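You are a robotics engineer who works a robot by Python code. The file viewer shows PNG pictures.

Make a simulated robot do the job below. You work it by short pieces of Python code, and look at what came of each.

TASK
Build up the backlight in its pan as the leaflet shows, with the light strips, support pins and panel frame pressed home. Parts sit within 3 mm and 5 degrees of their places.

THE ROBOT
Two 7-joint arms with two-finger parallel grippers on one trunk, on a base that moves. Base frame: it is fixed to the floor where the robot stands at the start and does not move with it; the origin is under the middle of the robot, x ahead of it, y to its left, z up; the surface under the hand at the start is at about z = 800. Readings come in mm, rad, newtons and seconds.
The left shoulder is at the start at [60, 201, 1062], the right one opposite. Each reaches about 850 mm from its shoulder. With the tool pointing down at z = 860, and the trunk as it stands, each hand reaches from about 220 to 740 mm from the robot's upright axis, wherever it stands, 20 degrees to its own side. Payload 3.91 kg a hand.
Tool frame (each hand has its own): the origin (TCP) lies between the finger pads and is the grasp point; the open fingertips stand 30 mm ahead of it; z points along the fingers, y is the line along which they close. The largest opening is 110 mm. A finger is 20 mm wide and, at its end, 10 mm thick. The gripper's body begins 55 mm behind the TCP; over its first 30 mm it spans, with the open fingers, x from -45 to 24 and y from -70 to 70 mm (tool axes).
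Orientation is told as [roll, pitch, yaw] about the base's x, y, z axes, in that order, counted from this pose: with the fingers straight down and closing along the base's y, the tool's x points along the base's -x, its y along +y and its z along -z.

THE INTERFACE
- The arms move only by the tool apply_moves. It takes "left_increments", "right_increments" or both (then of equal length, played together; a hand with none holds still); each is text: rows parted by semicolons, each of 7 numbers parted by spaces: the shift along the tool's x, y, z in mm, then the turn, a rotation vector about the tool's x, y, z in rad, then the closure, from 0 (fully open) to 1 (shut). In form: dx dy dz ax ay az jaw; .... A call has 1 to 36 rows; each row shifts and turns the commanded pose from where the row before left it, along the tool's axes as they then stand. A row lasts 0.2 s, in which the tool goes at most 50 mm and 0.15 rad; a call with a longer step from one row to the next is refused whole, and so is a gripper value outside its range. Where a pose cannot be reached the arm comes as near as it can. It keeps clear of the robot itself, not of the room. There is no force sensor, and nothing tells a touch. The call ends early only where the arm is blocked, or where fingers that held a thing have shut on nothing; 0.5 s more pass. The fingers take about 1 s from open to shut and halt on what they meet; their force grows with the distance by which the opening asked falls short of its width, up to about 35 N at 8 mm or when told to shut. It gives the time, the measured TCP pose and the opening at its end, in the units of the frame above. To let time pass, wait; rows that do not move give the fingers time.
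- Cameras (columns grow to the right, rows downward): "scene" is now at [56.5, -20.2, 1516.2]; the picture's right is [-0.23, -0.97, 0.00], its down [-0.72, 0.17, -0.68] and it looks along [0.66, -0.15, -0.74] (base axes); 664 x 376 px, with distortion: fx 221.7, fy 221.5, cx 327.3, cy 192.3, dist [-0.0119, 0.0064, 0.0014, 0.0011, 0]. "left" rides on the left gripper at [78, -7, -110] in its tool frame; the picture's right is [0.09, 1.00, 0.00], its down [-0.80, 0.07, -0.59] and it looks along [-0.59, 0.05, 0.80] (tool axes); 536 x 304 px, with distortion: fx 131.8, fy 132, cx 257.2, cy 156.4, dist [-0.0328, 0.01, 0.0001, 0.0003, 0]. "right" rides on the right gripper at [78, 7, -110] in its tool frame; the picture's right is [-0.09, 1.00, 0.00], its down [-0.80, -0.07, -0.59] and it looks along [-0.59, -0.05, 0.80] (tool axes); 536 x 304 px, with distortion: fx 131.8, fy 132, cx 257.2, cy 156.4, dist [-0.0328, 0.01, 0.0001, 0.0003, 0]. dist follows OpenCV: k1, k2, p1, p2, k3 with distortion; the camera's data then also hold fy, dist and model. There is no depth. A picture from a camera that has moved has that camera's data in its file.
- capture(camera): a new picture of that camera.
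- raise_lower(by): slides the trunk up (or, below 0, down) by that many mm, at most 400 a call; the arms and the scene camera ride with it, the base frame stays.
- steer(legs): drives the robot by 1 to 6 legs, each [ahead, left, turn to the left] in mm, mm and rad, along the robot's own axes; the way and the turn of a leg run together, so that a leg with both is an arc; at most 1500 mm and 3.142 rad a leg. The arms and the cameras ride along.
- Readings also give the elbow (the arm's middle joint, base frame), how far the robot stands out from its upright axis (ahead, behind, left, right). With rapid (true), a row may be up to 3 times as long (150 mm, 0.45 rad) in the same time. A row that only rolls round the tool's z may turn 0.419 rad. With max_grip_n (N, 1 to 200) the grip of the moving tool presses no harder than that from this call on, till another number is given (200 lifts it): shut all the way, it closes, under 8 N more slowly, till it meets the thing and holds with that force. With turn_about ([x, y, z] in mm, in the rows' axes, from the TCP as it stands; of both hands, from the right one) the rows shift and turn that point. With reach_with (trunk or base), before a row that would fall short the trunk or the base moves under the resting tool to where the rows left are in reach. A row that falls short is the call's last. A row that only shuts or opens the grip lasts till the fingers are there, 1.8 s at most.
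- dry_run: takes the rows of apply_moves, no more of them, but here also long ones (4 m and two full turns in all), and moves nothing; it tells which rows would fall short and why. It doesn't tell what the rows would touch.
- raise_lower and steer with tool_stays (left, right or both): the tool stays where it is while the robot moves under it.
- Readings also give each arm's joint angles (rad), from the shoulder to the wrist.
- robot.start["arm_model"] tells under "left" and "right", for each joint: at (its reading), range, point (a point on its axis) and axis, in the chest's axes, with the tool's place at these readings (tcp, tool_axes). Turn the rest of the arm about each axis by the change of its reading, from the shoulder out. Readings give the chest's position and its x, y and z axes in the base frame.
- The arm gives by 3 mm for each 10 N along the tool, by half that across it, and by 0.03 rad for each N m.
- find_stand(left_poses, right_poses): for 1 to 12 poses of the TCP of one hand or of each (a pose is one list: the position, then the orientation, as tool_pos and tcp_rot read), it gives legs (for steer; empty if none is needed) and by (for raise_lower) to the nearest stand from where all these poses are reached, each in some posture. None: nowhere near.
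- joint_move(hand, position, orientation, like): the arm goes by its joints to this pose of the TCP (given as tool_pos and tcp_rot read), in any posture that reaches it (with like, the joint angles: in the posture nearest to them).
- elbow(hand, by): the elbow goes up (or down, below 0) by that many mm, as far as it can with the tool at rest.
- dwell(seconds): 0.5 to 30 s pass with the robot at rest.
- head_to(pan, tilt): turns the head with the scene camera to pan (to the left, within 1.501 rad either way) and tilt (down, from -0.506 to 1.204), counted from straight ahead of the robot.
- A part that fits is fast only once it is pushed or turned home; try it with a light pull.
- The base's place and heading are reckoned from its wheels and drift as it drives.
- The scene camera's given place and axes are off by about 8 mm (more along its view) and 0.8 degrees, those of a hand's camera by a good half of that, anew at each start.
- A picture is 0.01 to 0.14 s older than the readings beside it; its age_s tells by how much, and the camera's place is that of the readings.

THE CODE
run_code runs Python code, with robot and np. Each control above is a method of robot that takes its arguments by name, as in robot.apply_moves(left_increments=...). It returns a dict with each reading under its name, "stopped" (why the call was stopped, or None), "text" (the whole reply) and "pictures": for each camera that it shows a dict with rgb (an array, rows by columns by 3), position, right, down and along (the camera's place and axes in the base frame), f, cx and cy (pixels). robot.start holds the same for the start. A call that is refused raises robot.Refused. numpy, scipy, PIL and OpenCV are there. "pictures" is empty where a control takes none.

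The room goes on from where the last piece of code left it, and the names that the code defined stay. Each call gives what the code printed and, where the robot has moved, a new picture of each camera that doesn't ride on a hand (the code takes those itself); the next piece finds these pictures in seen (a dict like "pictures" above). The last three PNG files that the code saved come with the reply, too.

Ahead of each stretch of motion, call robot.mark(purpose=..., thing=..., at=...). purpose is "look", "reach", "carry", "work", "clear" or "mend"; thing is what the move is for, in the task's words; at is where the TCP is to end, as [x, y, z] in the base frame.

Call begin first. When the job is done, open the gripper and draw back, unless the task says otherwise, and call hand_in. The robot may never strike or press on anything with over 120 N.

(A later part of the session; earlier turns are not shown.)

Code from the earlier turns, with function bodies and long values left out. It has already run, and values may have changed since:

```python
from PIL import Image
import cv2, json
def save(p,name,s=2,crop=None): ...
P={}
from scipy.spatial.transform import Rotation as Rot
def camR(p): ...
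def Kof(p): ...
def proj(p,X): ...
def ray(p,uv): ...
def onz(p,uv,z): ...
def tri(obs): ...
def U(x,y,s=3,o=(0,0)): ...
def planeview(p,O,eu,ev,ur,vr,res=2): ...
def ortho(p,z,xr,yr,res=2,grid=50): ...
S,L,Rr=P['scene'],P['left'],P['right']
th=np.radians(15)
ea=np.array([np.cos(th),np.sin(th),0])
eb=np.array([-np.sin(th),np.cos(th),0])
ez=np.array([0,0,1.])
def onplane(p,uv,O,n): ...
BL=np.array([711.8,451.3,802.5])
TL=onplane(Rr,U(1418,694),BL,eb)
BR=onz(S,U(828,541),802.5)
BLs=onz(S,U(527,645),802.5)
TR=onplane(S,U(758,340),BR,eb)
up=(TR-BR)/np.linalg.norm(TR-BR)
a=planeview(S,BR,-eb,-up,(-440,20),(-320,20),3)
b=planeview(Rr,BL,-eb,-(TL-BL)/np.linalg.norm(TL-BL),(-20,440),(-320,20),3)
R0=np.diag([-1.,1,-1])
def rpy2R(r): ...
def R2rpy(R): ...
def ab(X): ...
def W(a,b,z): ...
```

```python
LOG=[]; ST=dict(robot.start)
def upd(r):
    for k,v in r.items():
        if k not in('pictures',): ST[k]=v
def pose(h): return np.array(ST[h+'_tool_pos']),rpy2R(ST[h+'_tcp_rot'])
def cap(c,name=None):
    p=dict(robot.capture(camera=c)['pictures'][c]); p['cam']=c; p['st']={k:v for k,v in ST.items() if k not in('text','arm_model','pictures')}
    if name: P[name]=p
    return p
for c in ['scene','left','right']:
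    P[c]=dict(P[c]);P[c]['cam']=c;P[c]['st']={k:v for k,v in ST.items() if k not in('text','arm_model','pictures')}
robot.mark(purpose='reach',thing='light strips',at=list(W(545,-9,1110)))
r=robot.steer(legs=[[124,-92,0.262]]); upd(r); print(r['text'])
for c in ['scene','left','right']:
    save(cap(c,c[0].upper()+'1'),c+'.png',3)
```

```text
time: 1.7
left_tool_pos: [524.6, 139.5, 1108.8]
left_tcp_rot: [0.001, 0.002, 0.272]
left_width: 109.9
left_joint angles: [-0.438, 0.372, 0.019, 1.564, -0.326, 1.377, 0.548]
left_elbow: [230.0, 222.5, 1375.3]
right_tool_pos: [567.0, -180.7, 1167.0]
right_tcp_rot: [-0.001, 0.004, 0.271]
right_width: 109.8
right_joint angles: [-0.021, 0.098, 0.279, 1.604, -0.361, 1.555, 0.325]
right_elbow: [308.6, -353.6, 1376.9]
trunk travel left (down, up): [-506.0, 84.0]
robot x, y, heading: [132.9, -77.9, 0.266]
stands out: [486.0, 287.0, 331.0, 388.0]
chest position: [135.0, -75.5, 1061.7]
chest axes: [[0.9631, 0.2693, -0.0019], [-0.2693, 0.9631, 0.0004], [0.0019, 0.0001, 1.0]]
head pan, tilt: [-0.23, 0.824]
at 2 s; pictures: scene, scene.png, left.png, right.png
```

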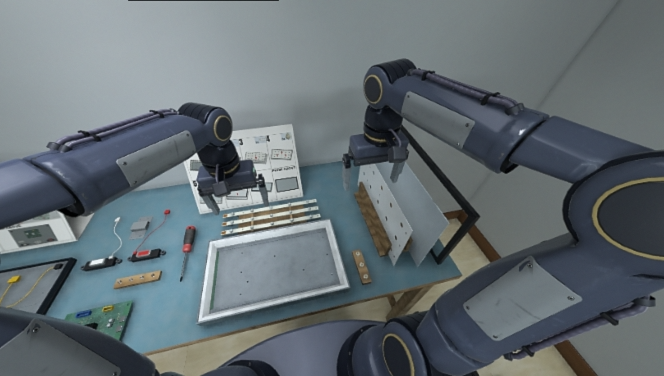

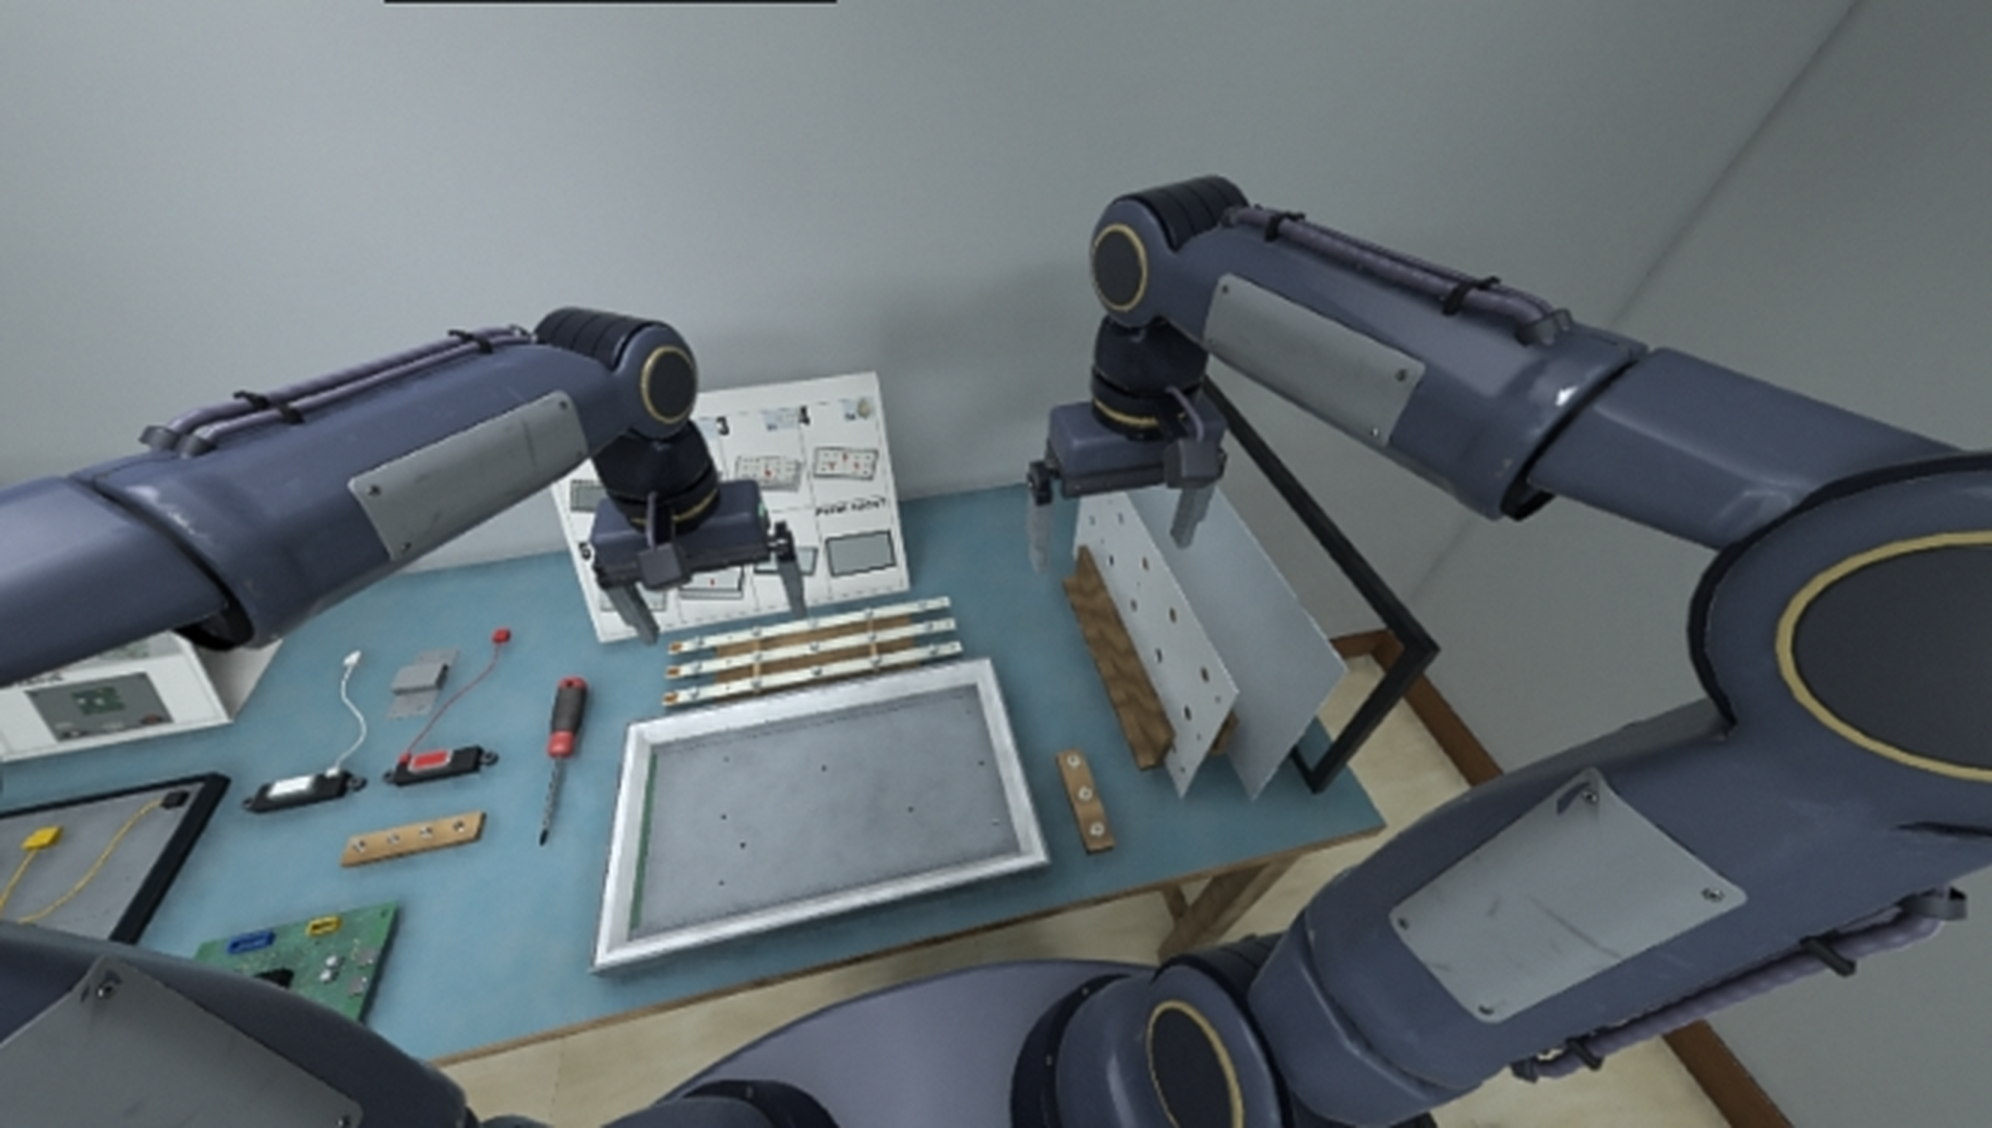

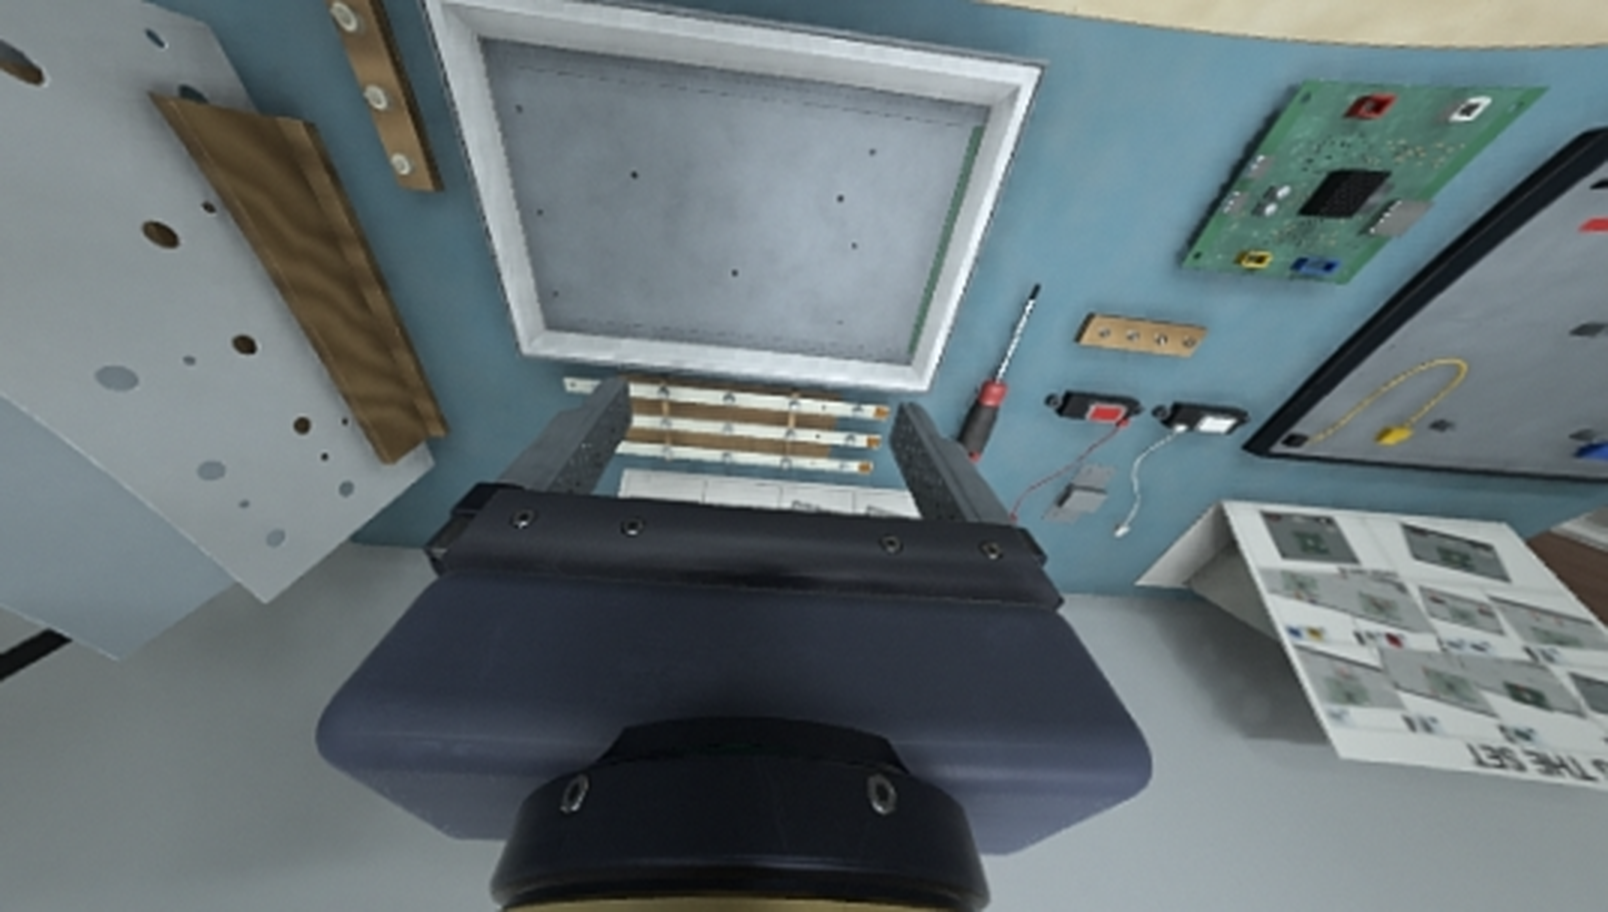

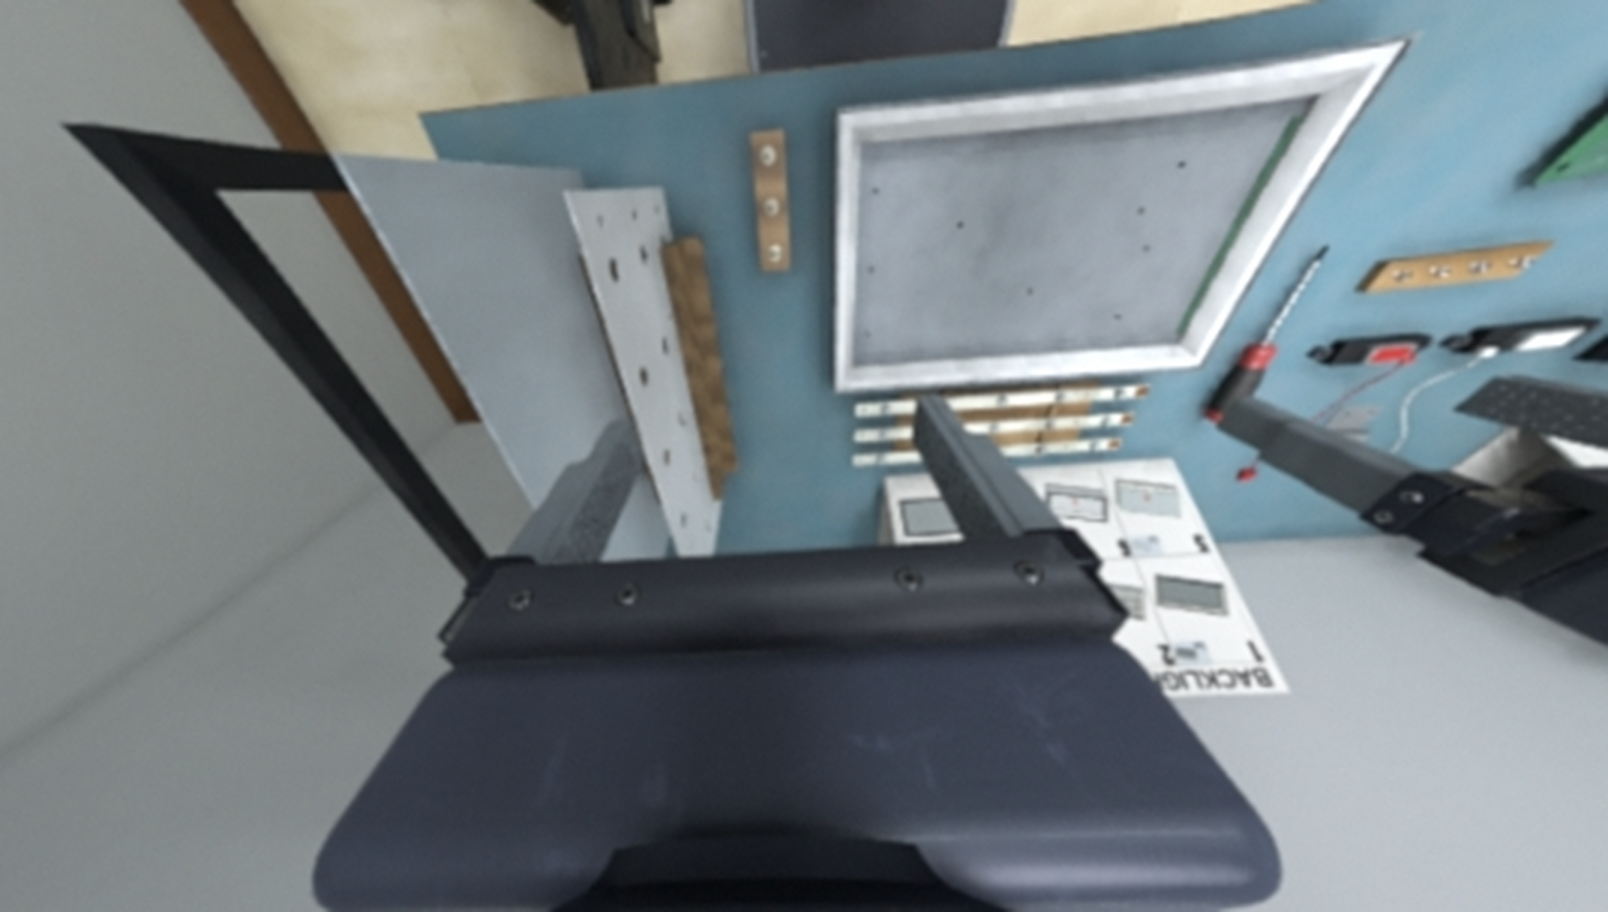

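```python
from scipy.spatial.transform import Slerp
CMD={h:pose(h) for h in('left','right')}; JAW={'left':0.,'right':0.}
def Rb(yaw=0,pitch=0,roll=0): # degrees, yaw relative to bench
    return Rot.from_euler('xyz',[roll,pitch,yaw+np.degrees(th)],degrees=True).as_matrix()@R0
def jw(w): return float(np.clip(1-w/110,0,1))
def path(h,wps,v=40,w=0.13,ease=True,blend=True):
    # wps: (pos,R,jaw) ; returns list of poses
    p,R=CMD[h]; ps=[p];Rs=[R];js=[JAW[h]];T=[0]
    for q in wps:
        p2=np.array(q[0],float) if q[0] is not None else ps[-1]; R2=q[1] if q[1] is not None else Rs[-1]; j=q[2] if len(q)>2 and q[2] is not None else js[-1]
        vv=q[3] if len(q)>3 else v
        d=max(np.linalg.norm(p2-ps[-1])/vv,np.linalg.norm(Rot.from_matrix(Rs[-1].T@R2).as_rotvec())/w,1e-3)
        ps.append(p2);Rs.append(R2);js.append(j);T.append(T[-1]+d)
    T=np.array(T);ps=np.array(ps)
    if ease and T[-1]>1.5:
        n=int(np.ceil(T[-1]+1)); st=np.ones(n); st[0]=st[-1]=.5
    else: n=int(np.ceil(T[-1])); st=np.ones(n)
    t=np.minimum(np.cumsum(st)/st.sum()*T[-1],T[-1])
    sl=Slerp(T,Rot.from_matrix(np.array(Rs)))
    return [(np.array([np.interp(x,T,ps[:,i]) for i in range(3)]),sl(x).as_matrix(),float(np.interp(x,T,js))) for x in t]
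def rows(start,poses):
    p,R=start;out=[]
    for p2,R2,j in poses:
        d=R.T@(p2-p);a=Rot.from_matrix(R.T@R2).as_rotvec();out.append('%.3f %.3f %.3f %.5f %.5f %.5f %.4f'%(*d,*a,j));p,R=p2,R2
    return '; '.join(out)
def rep(h):
    p,R=pose(h);e=Rot.from_matrix(R@CMD[h][1].T).as_rotvec()
    print(h,'abz',ab(p),'err',ab(p-CMD[h][0]),'rot err deg',np.degrees(ab(e)),'w',ST[h+'_width'],'q',ST[h+'_joint angles'],'chest',ST['chest position'],'t',ST['time'],'stopped',ST['stopped'])
def play(pl,**kw):
    n=max(len(v) for v in pl.values())
    for h in pl: pl[h]=pl[h]+[pl[h][-1]]*(n-len(pl[h]))
    for i in range(0,n,36):
        r=robot.apply_moves(**{h+'_increments':rows(CMD[h],pl[h][i:i+36]) for h in pl},**kw);upd(r)
        for h in pl:
            q=pl[h][i:i+36][-1];CMD[h]=(q[0],q[1]);JAW[h]=q[2];rep(h)
        if r['stopped']:
            print(r['text'])
            for h in pl: CMD[h]=pose(h)
            break
    return r
def go(h,wps,purpose=None,thing=None,v=40,w=0.13,ease=True,**kw):
    ps=path(h,wps,v,w,ease)
    if purpose: robot.mark(purpose=purpose,thing=thing,at=[float(x) for x in ps[-1][0]])
    return play({h:ps},**kw)
def dry(h,wps,v=60,w=0.25):
    ps=path(h,wps,v,w,False); r=robot.dry_run(**{h+'_increments':rows(CMD[h],ps)}); print(len(ps),r['text']); return r
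R=Rb(0,-40); p=W(690,25,1085)-R@np.array([78,-7,-110]); print(ab(p))
d=dry('left',[(p,R,0),(W(680,-30,950),Rb(-90),.5),(W(680,-30,840),Rb(-90)),(W(765,-30,840),Rb(-90)),(W(765,-30,900),Rb(-90)),(W(430,-30,830),Rb(-90))])
print(d.keys())
```

```text
[ 820.46   32.   1050.87]
22 every row is in reach
dict_keys(['stopped', 'text', 'every row is in reach', 'pictures'])
at 2 s; pictures: scene
```

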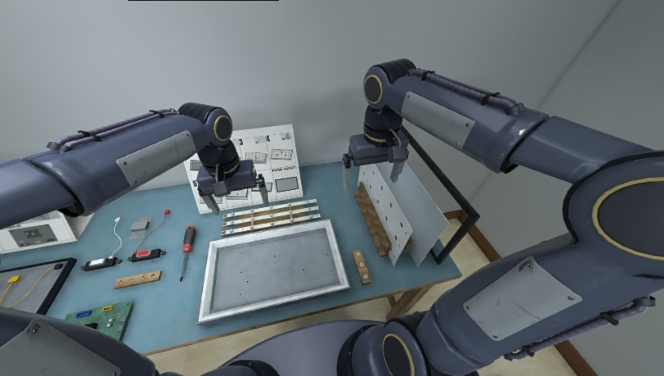

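```python
go('left',[(p,R,0)],'look','leaflet')
l=cap('left','L2'); cap('scene','S2')
Image.fromarray(l['rgb'][::-1,::-1]).resize((1608,912),Image.LANCZOS).save('a.png')
Image.fromarray(planeview(l,BR,-eb,-up,(-440,20),(-320,20),4)).save('b.png')
```

```text
left abz [ 816.53   31.33 1053.7 ] err [-3.93 -0.67  2.83] rot err deg [0.13 0.12 0.01] w 109.9 q [-0.284, 0.796, -0.115, 1.169, -0.595, 0.609, 0.485] chest [134.9, -75.3, 1061.8] t 4.5 stopped None
at 5 s; pictures: scene, a.png, b.png
```

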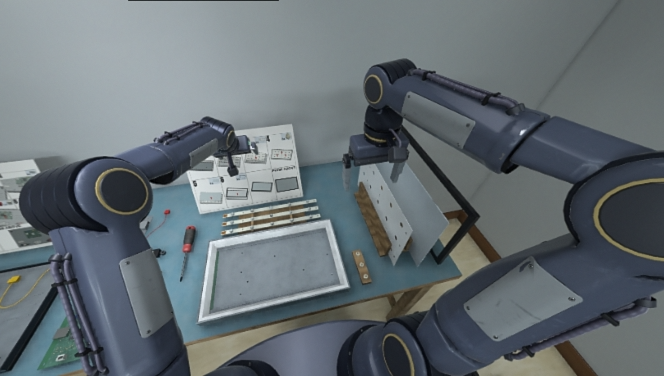

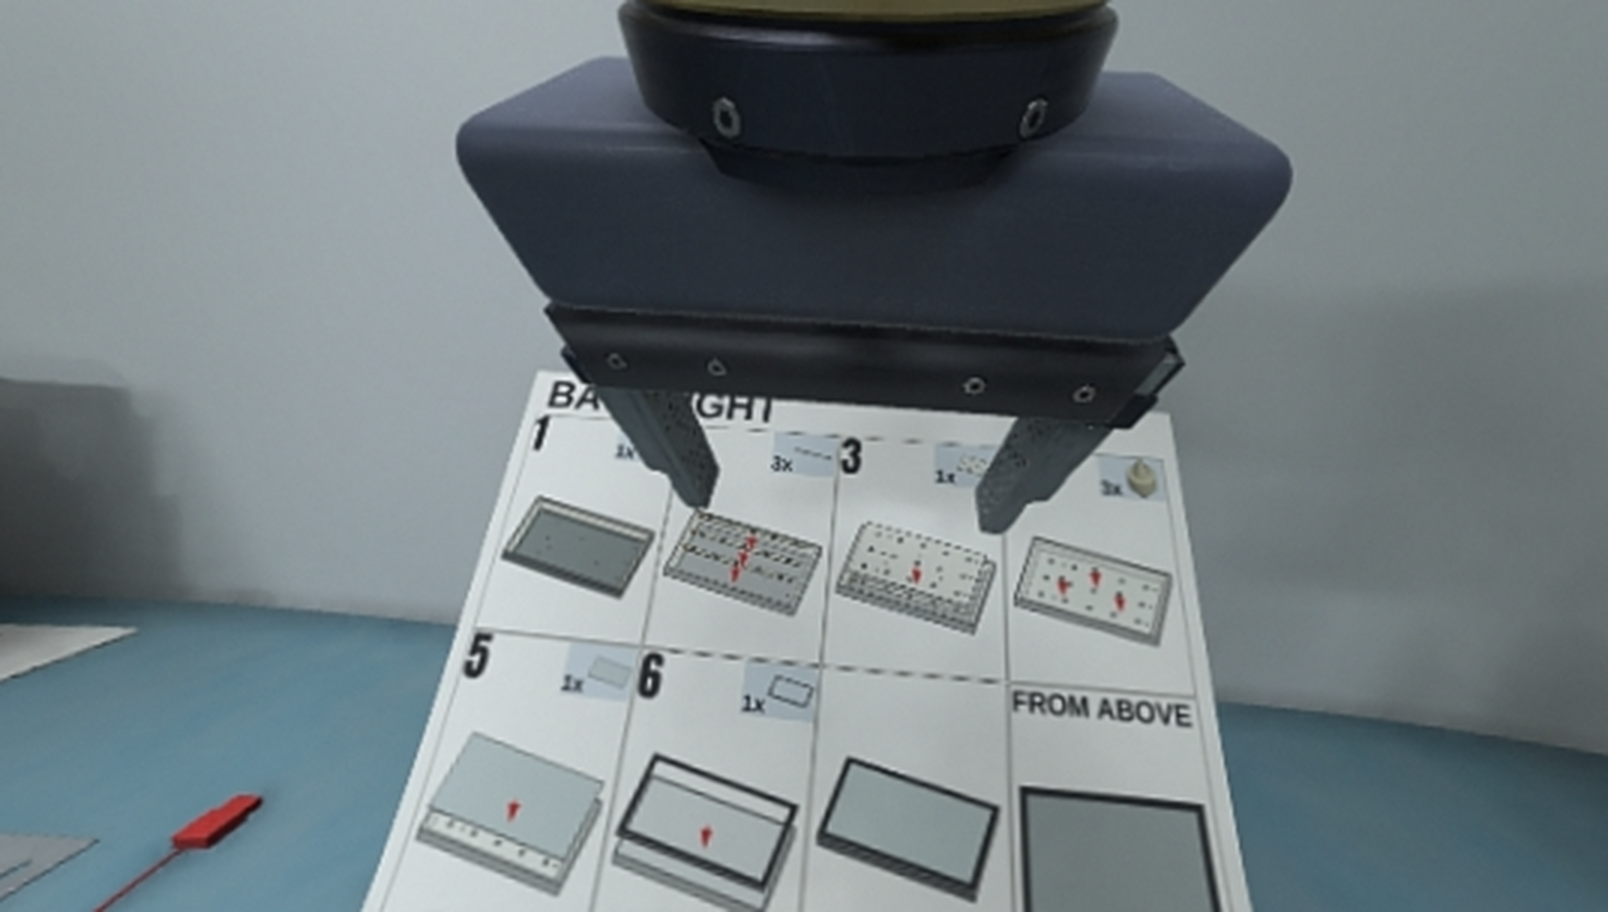

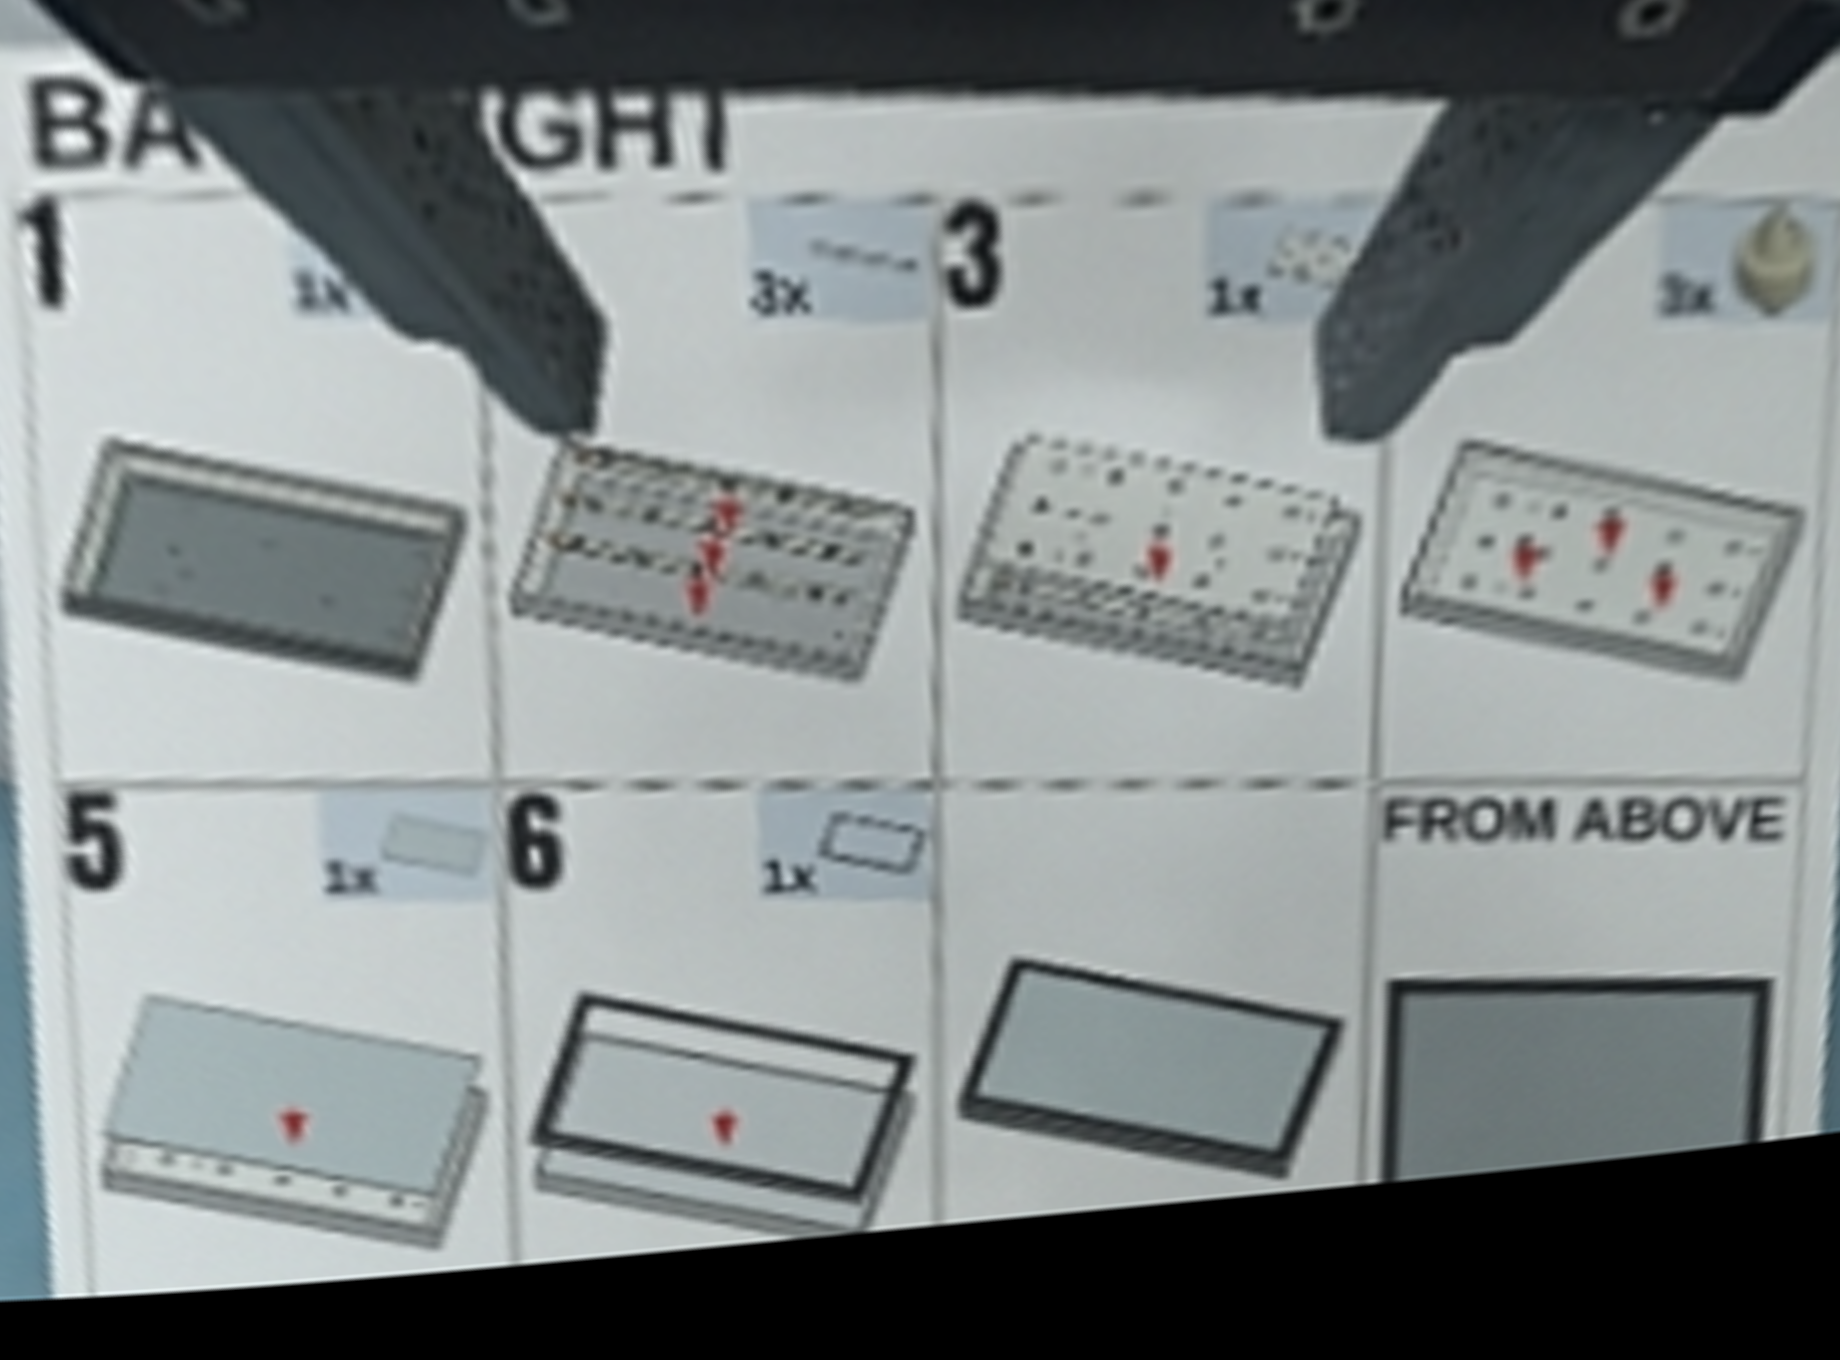

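```python
go('left',[(W(640,-30,950),Rb(-90),jw(32))],'reach','light strip')
l=cap('left','L3'); cap('scene','S3'); cap('right','R3')
save(l,'a.png',3)
def bview(p,z,ar,br,res=3,grid=20):
    im=planeview(p,[0,0,z],-eb,-ea,(-br[1],-br[0]),(-ar[1],-ar[0]),res).copy()
    if grid:
        for x in range(int(np.ceil(ar[0]/grid)*grid),int(ar[1]),grid):
            v=int(round((ar[1]-x)*res)); cv2.putText(im,str(x),(2,v+4),0,.4,(255,255,0),1)
            for y in range(int(np.ceil(br[0]/grid)*grid),int(br[1]),grid):
                cv2.circle(im,(int(round((br[1]-y)*res)),v),1,(255,0,0),-1)
        for y in range(int(np.ceil(br[0]/grid)*grid),int(br[1]),grid):
            u=int((br[1]-y)*res); cv2.putText(im,str(y),(u-12,12),0,.4,(255,255,0),1)
    return im
Image.fromarray(bview(l,808,(360,800),(-280,200),3)).save('b.png')
```

```text
left abz [639.82 -30.85 950.8 ] err [-0.18 -0.85  0.8 ] rot err deg [ 0.06 -0.06 -0.17] w 31.9 q [-0.115, 0.834, 0.328, 1.407, -0.635, 1.147, -0.897] chest [134.9, -75.4, 1061.8] t 7.8 stopped None
at 8 s; pictures: scene, a.png, b.png
```

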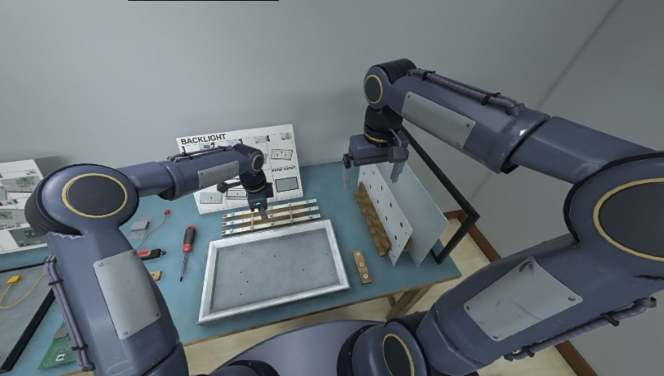

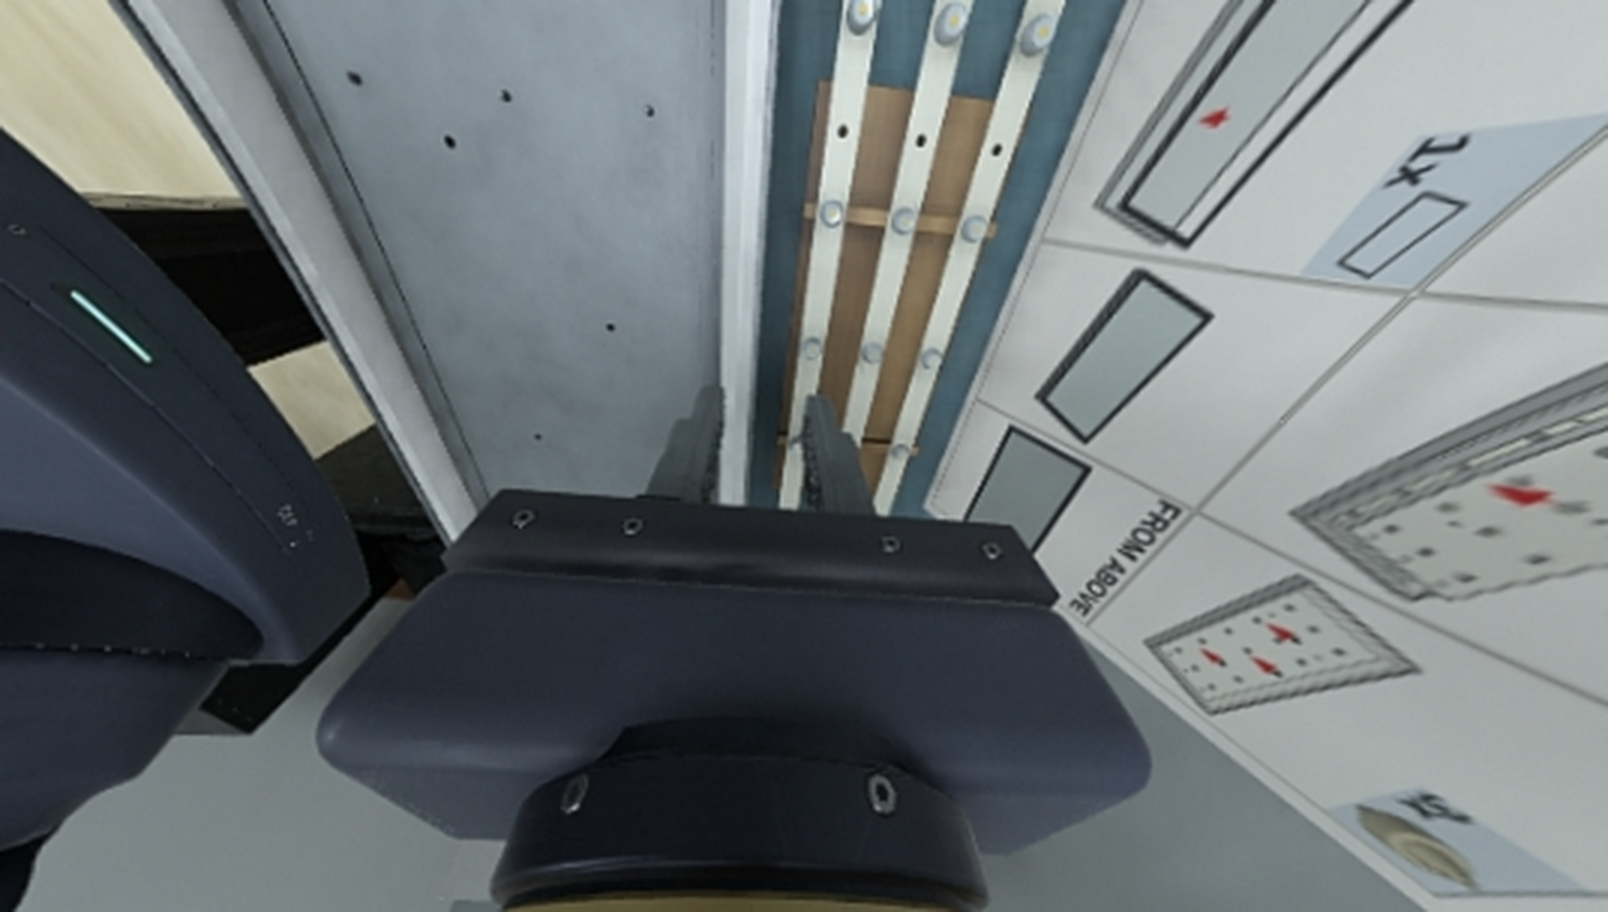

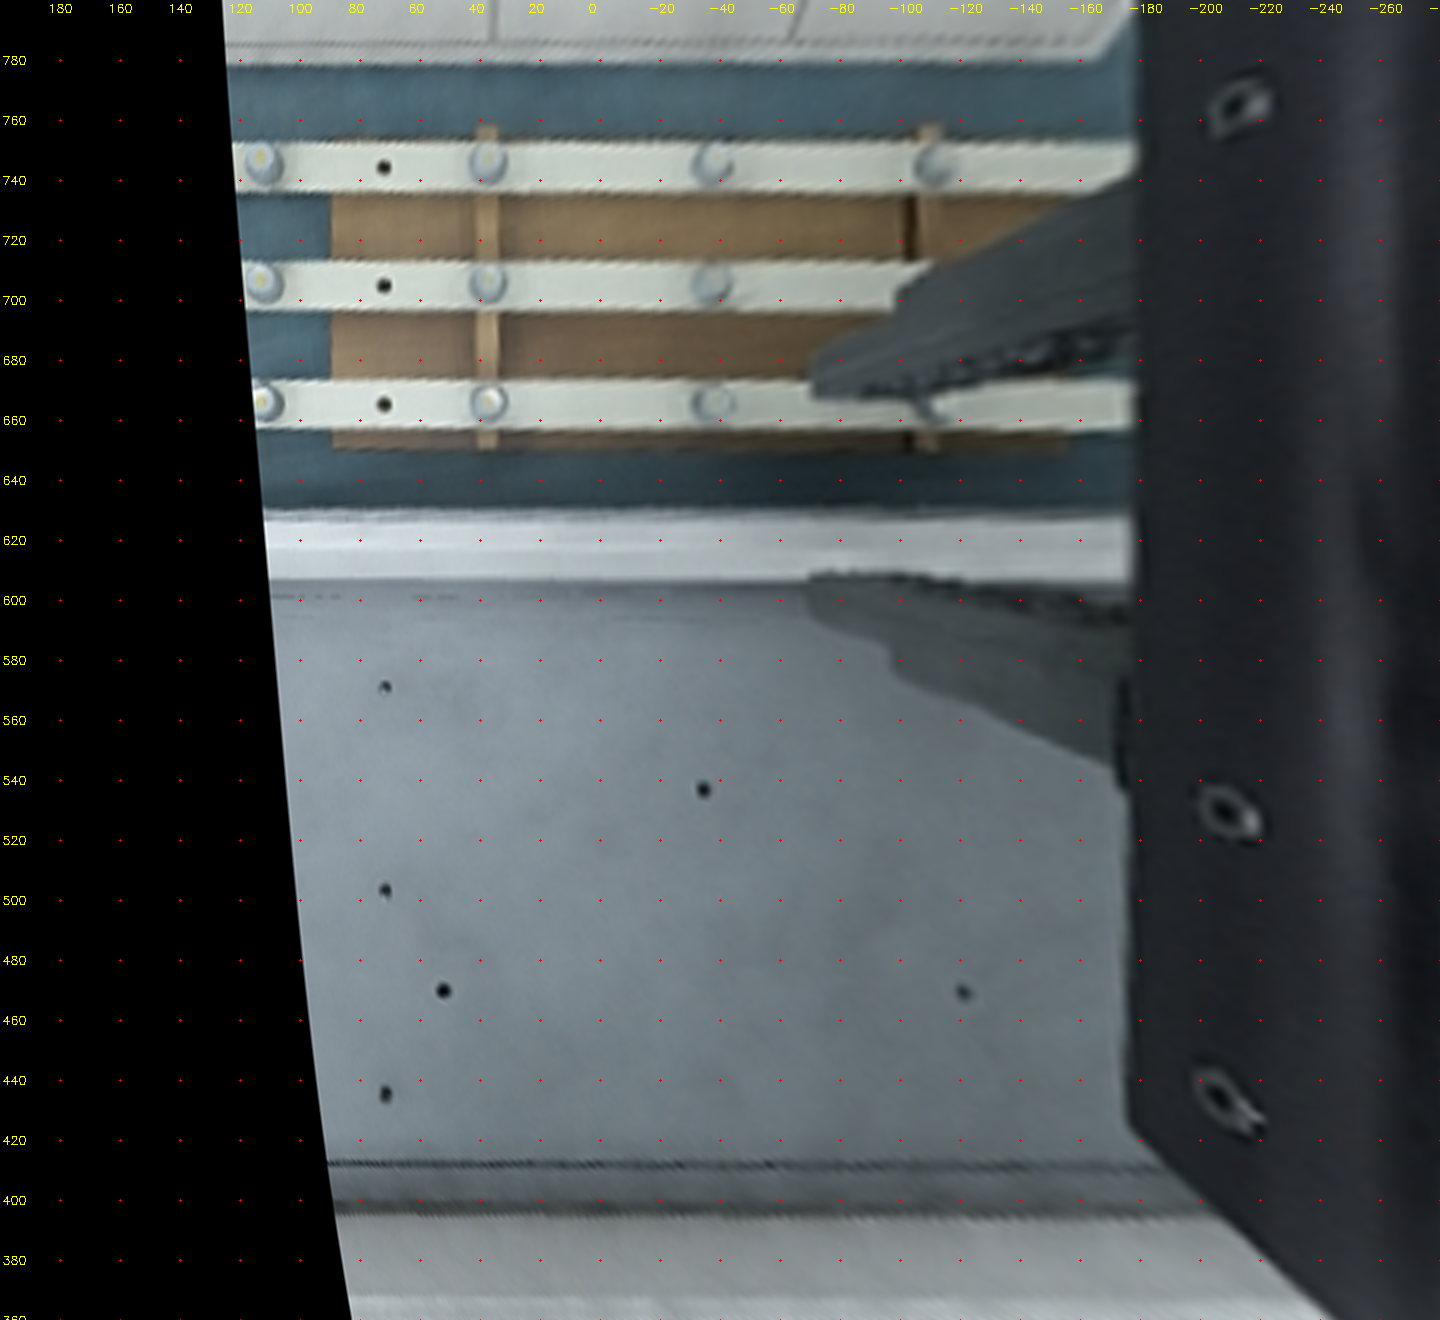

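```python
def tp(p,h=None):
    h=h or p['cam']; return np.array(p['st'][h+'_tool_pos']),rpy2R(p['st'][h+'_tcp_rot'])
def fk(h,st):
    m=robot.start['arm_model'][h]; q=np.array(st[h+'_joint angles'])-m['at']
    p=np.array(m['tcp'],float);R=np.array(m['tool_axes']).T
    for i in range(6,-1,-1):
        ax=np.array(m['axis'][i]);ax/=np.linalg.norm(ax);Q=Rot.from_rotvec(ax*q[i]).as_matrix();p=Q@(p-m['point'][i])+m['point'][i];R=Q@R
    C=np.array(st['chest axes']).T
    return C@p+st['chest position'],C@R
for k,p in P.items():
    if p['cam']=='scene': print(k,p['position'],p['along']*1000);continue
    t,R=tp(p); f=fk(p['cam'],p['st'])
    print(k,R.T@(p['position']-t),np.degrees(Rot.from_matrix(R.T@camR(p)).as_rotvec()),'fk-meas',ab(f[0]-t))
a=cap('left');print(np.abs(a['rgb'].astype(int)-P['L3']['rgb']).mean(),a['position'],P['L3']['position'])
save(P['L3'],'a.png',8,(100,0,350,70))
save(P['L3'],'b.png',8,(160,100,350,200))
save(P['S3'],'c.png',8,(190,190,380,330))
```

```text
scene [  56.5  -20.2 1516.2] [ 660.  -154.6 -735.2]
left [  78.99   -6.16 -111.2 ] [-29.36 -26.88  81.79] fk-meas [-1.57  0.98 -0.04]
right [  79.21    7.78 -110.44] [-27.6  -30.18  91.46] fk-meas [-1.75  2.17  0.53]
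S1 [ 193.7  -80.1 1516.2] [ 677.    28.9 -735.4]
L1 [  79.21   -7.65 -110.05] [-29.38 -26.93  81.86] fk-meas [-2.22 -0.66  1.16]
R1 [  77.15    7.3  -108.2 ] [-27.72 -29.94  91.41] fk-meas [-1.14  1.76  0.32]
L2 [  76.98   -7.28 -110.2 ] [-29.41 -27.15  81.81] fk-meas [-0.6   0.1   1.69]
S2 [ 193.7  -79.9 1516.2] [ 676.9   28.6 -735.5]
L3 [  79.02   -7.65 -110.13] [-29.47 -26.9   81.83] fk-meas [-1.46  1.73  1.5 ]
S3 [ 193.6  -80.  1516.2] [ 677.    28.7 -735.4]
R3 [  78.62    7.97 -110.05] [-27.6  -30.13  91.37] fk-meas [-2.06  1.55  1.76]
7.0387249607227025 [ 598.3  210.1 1061. ] [ 598.3  210.1 1061. ]
at 8 s; pictures: a.png, b.png, c.png
```

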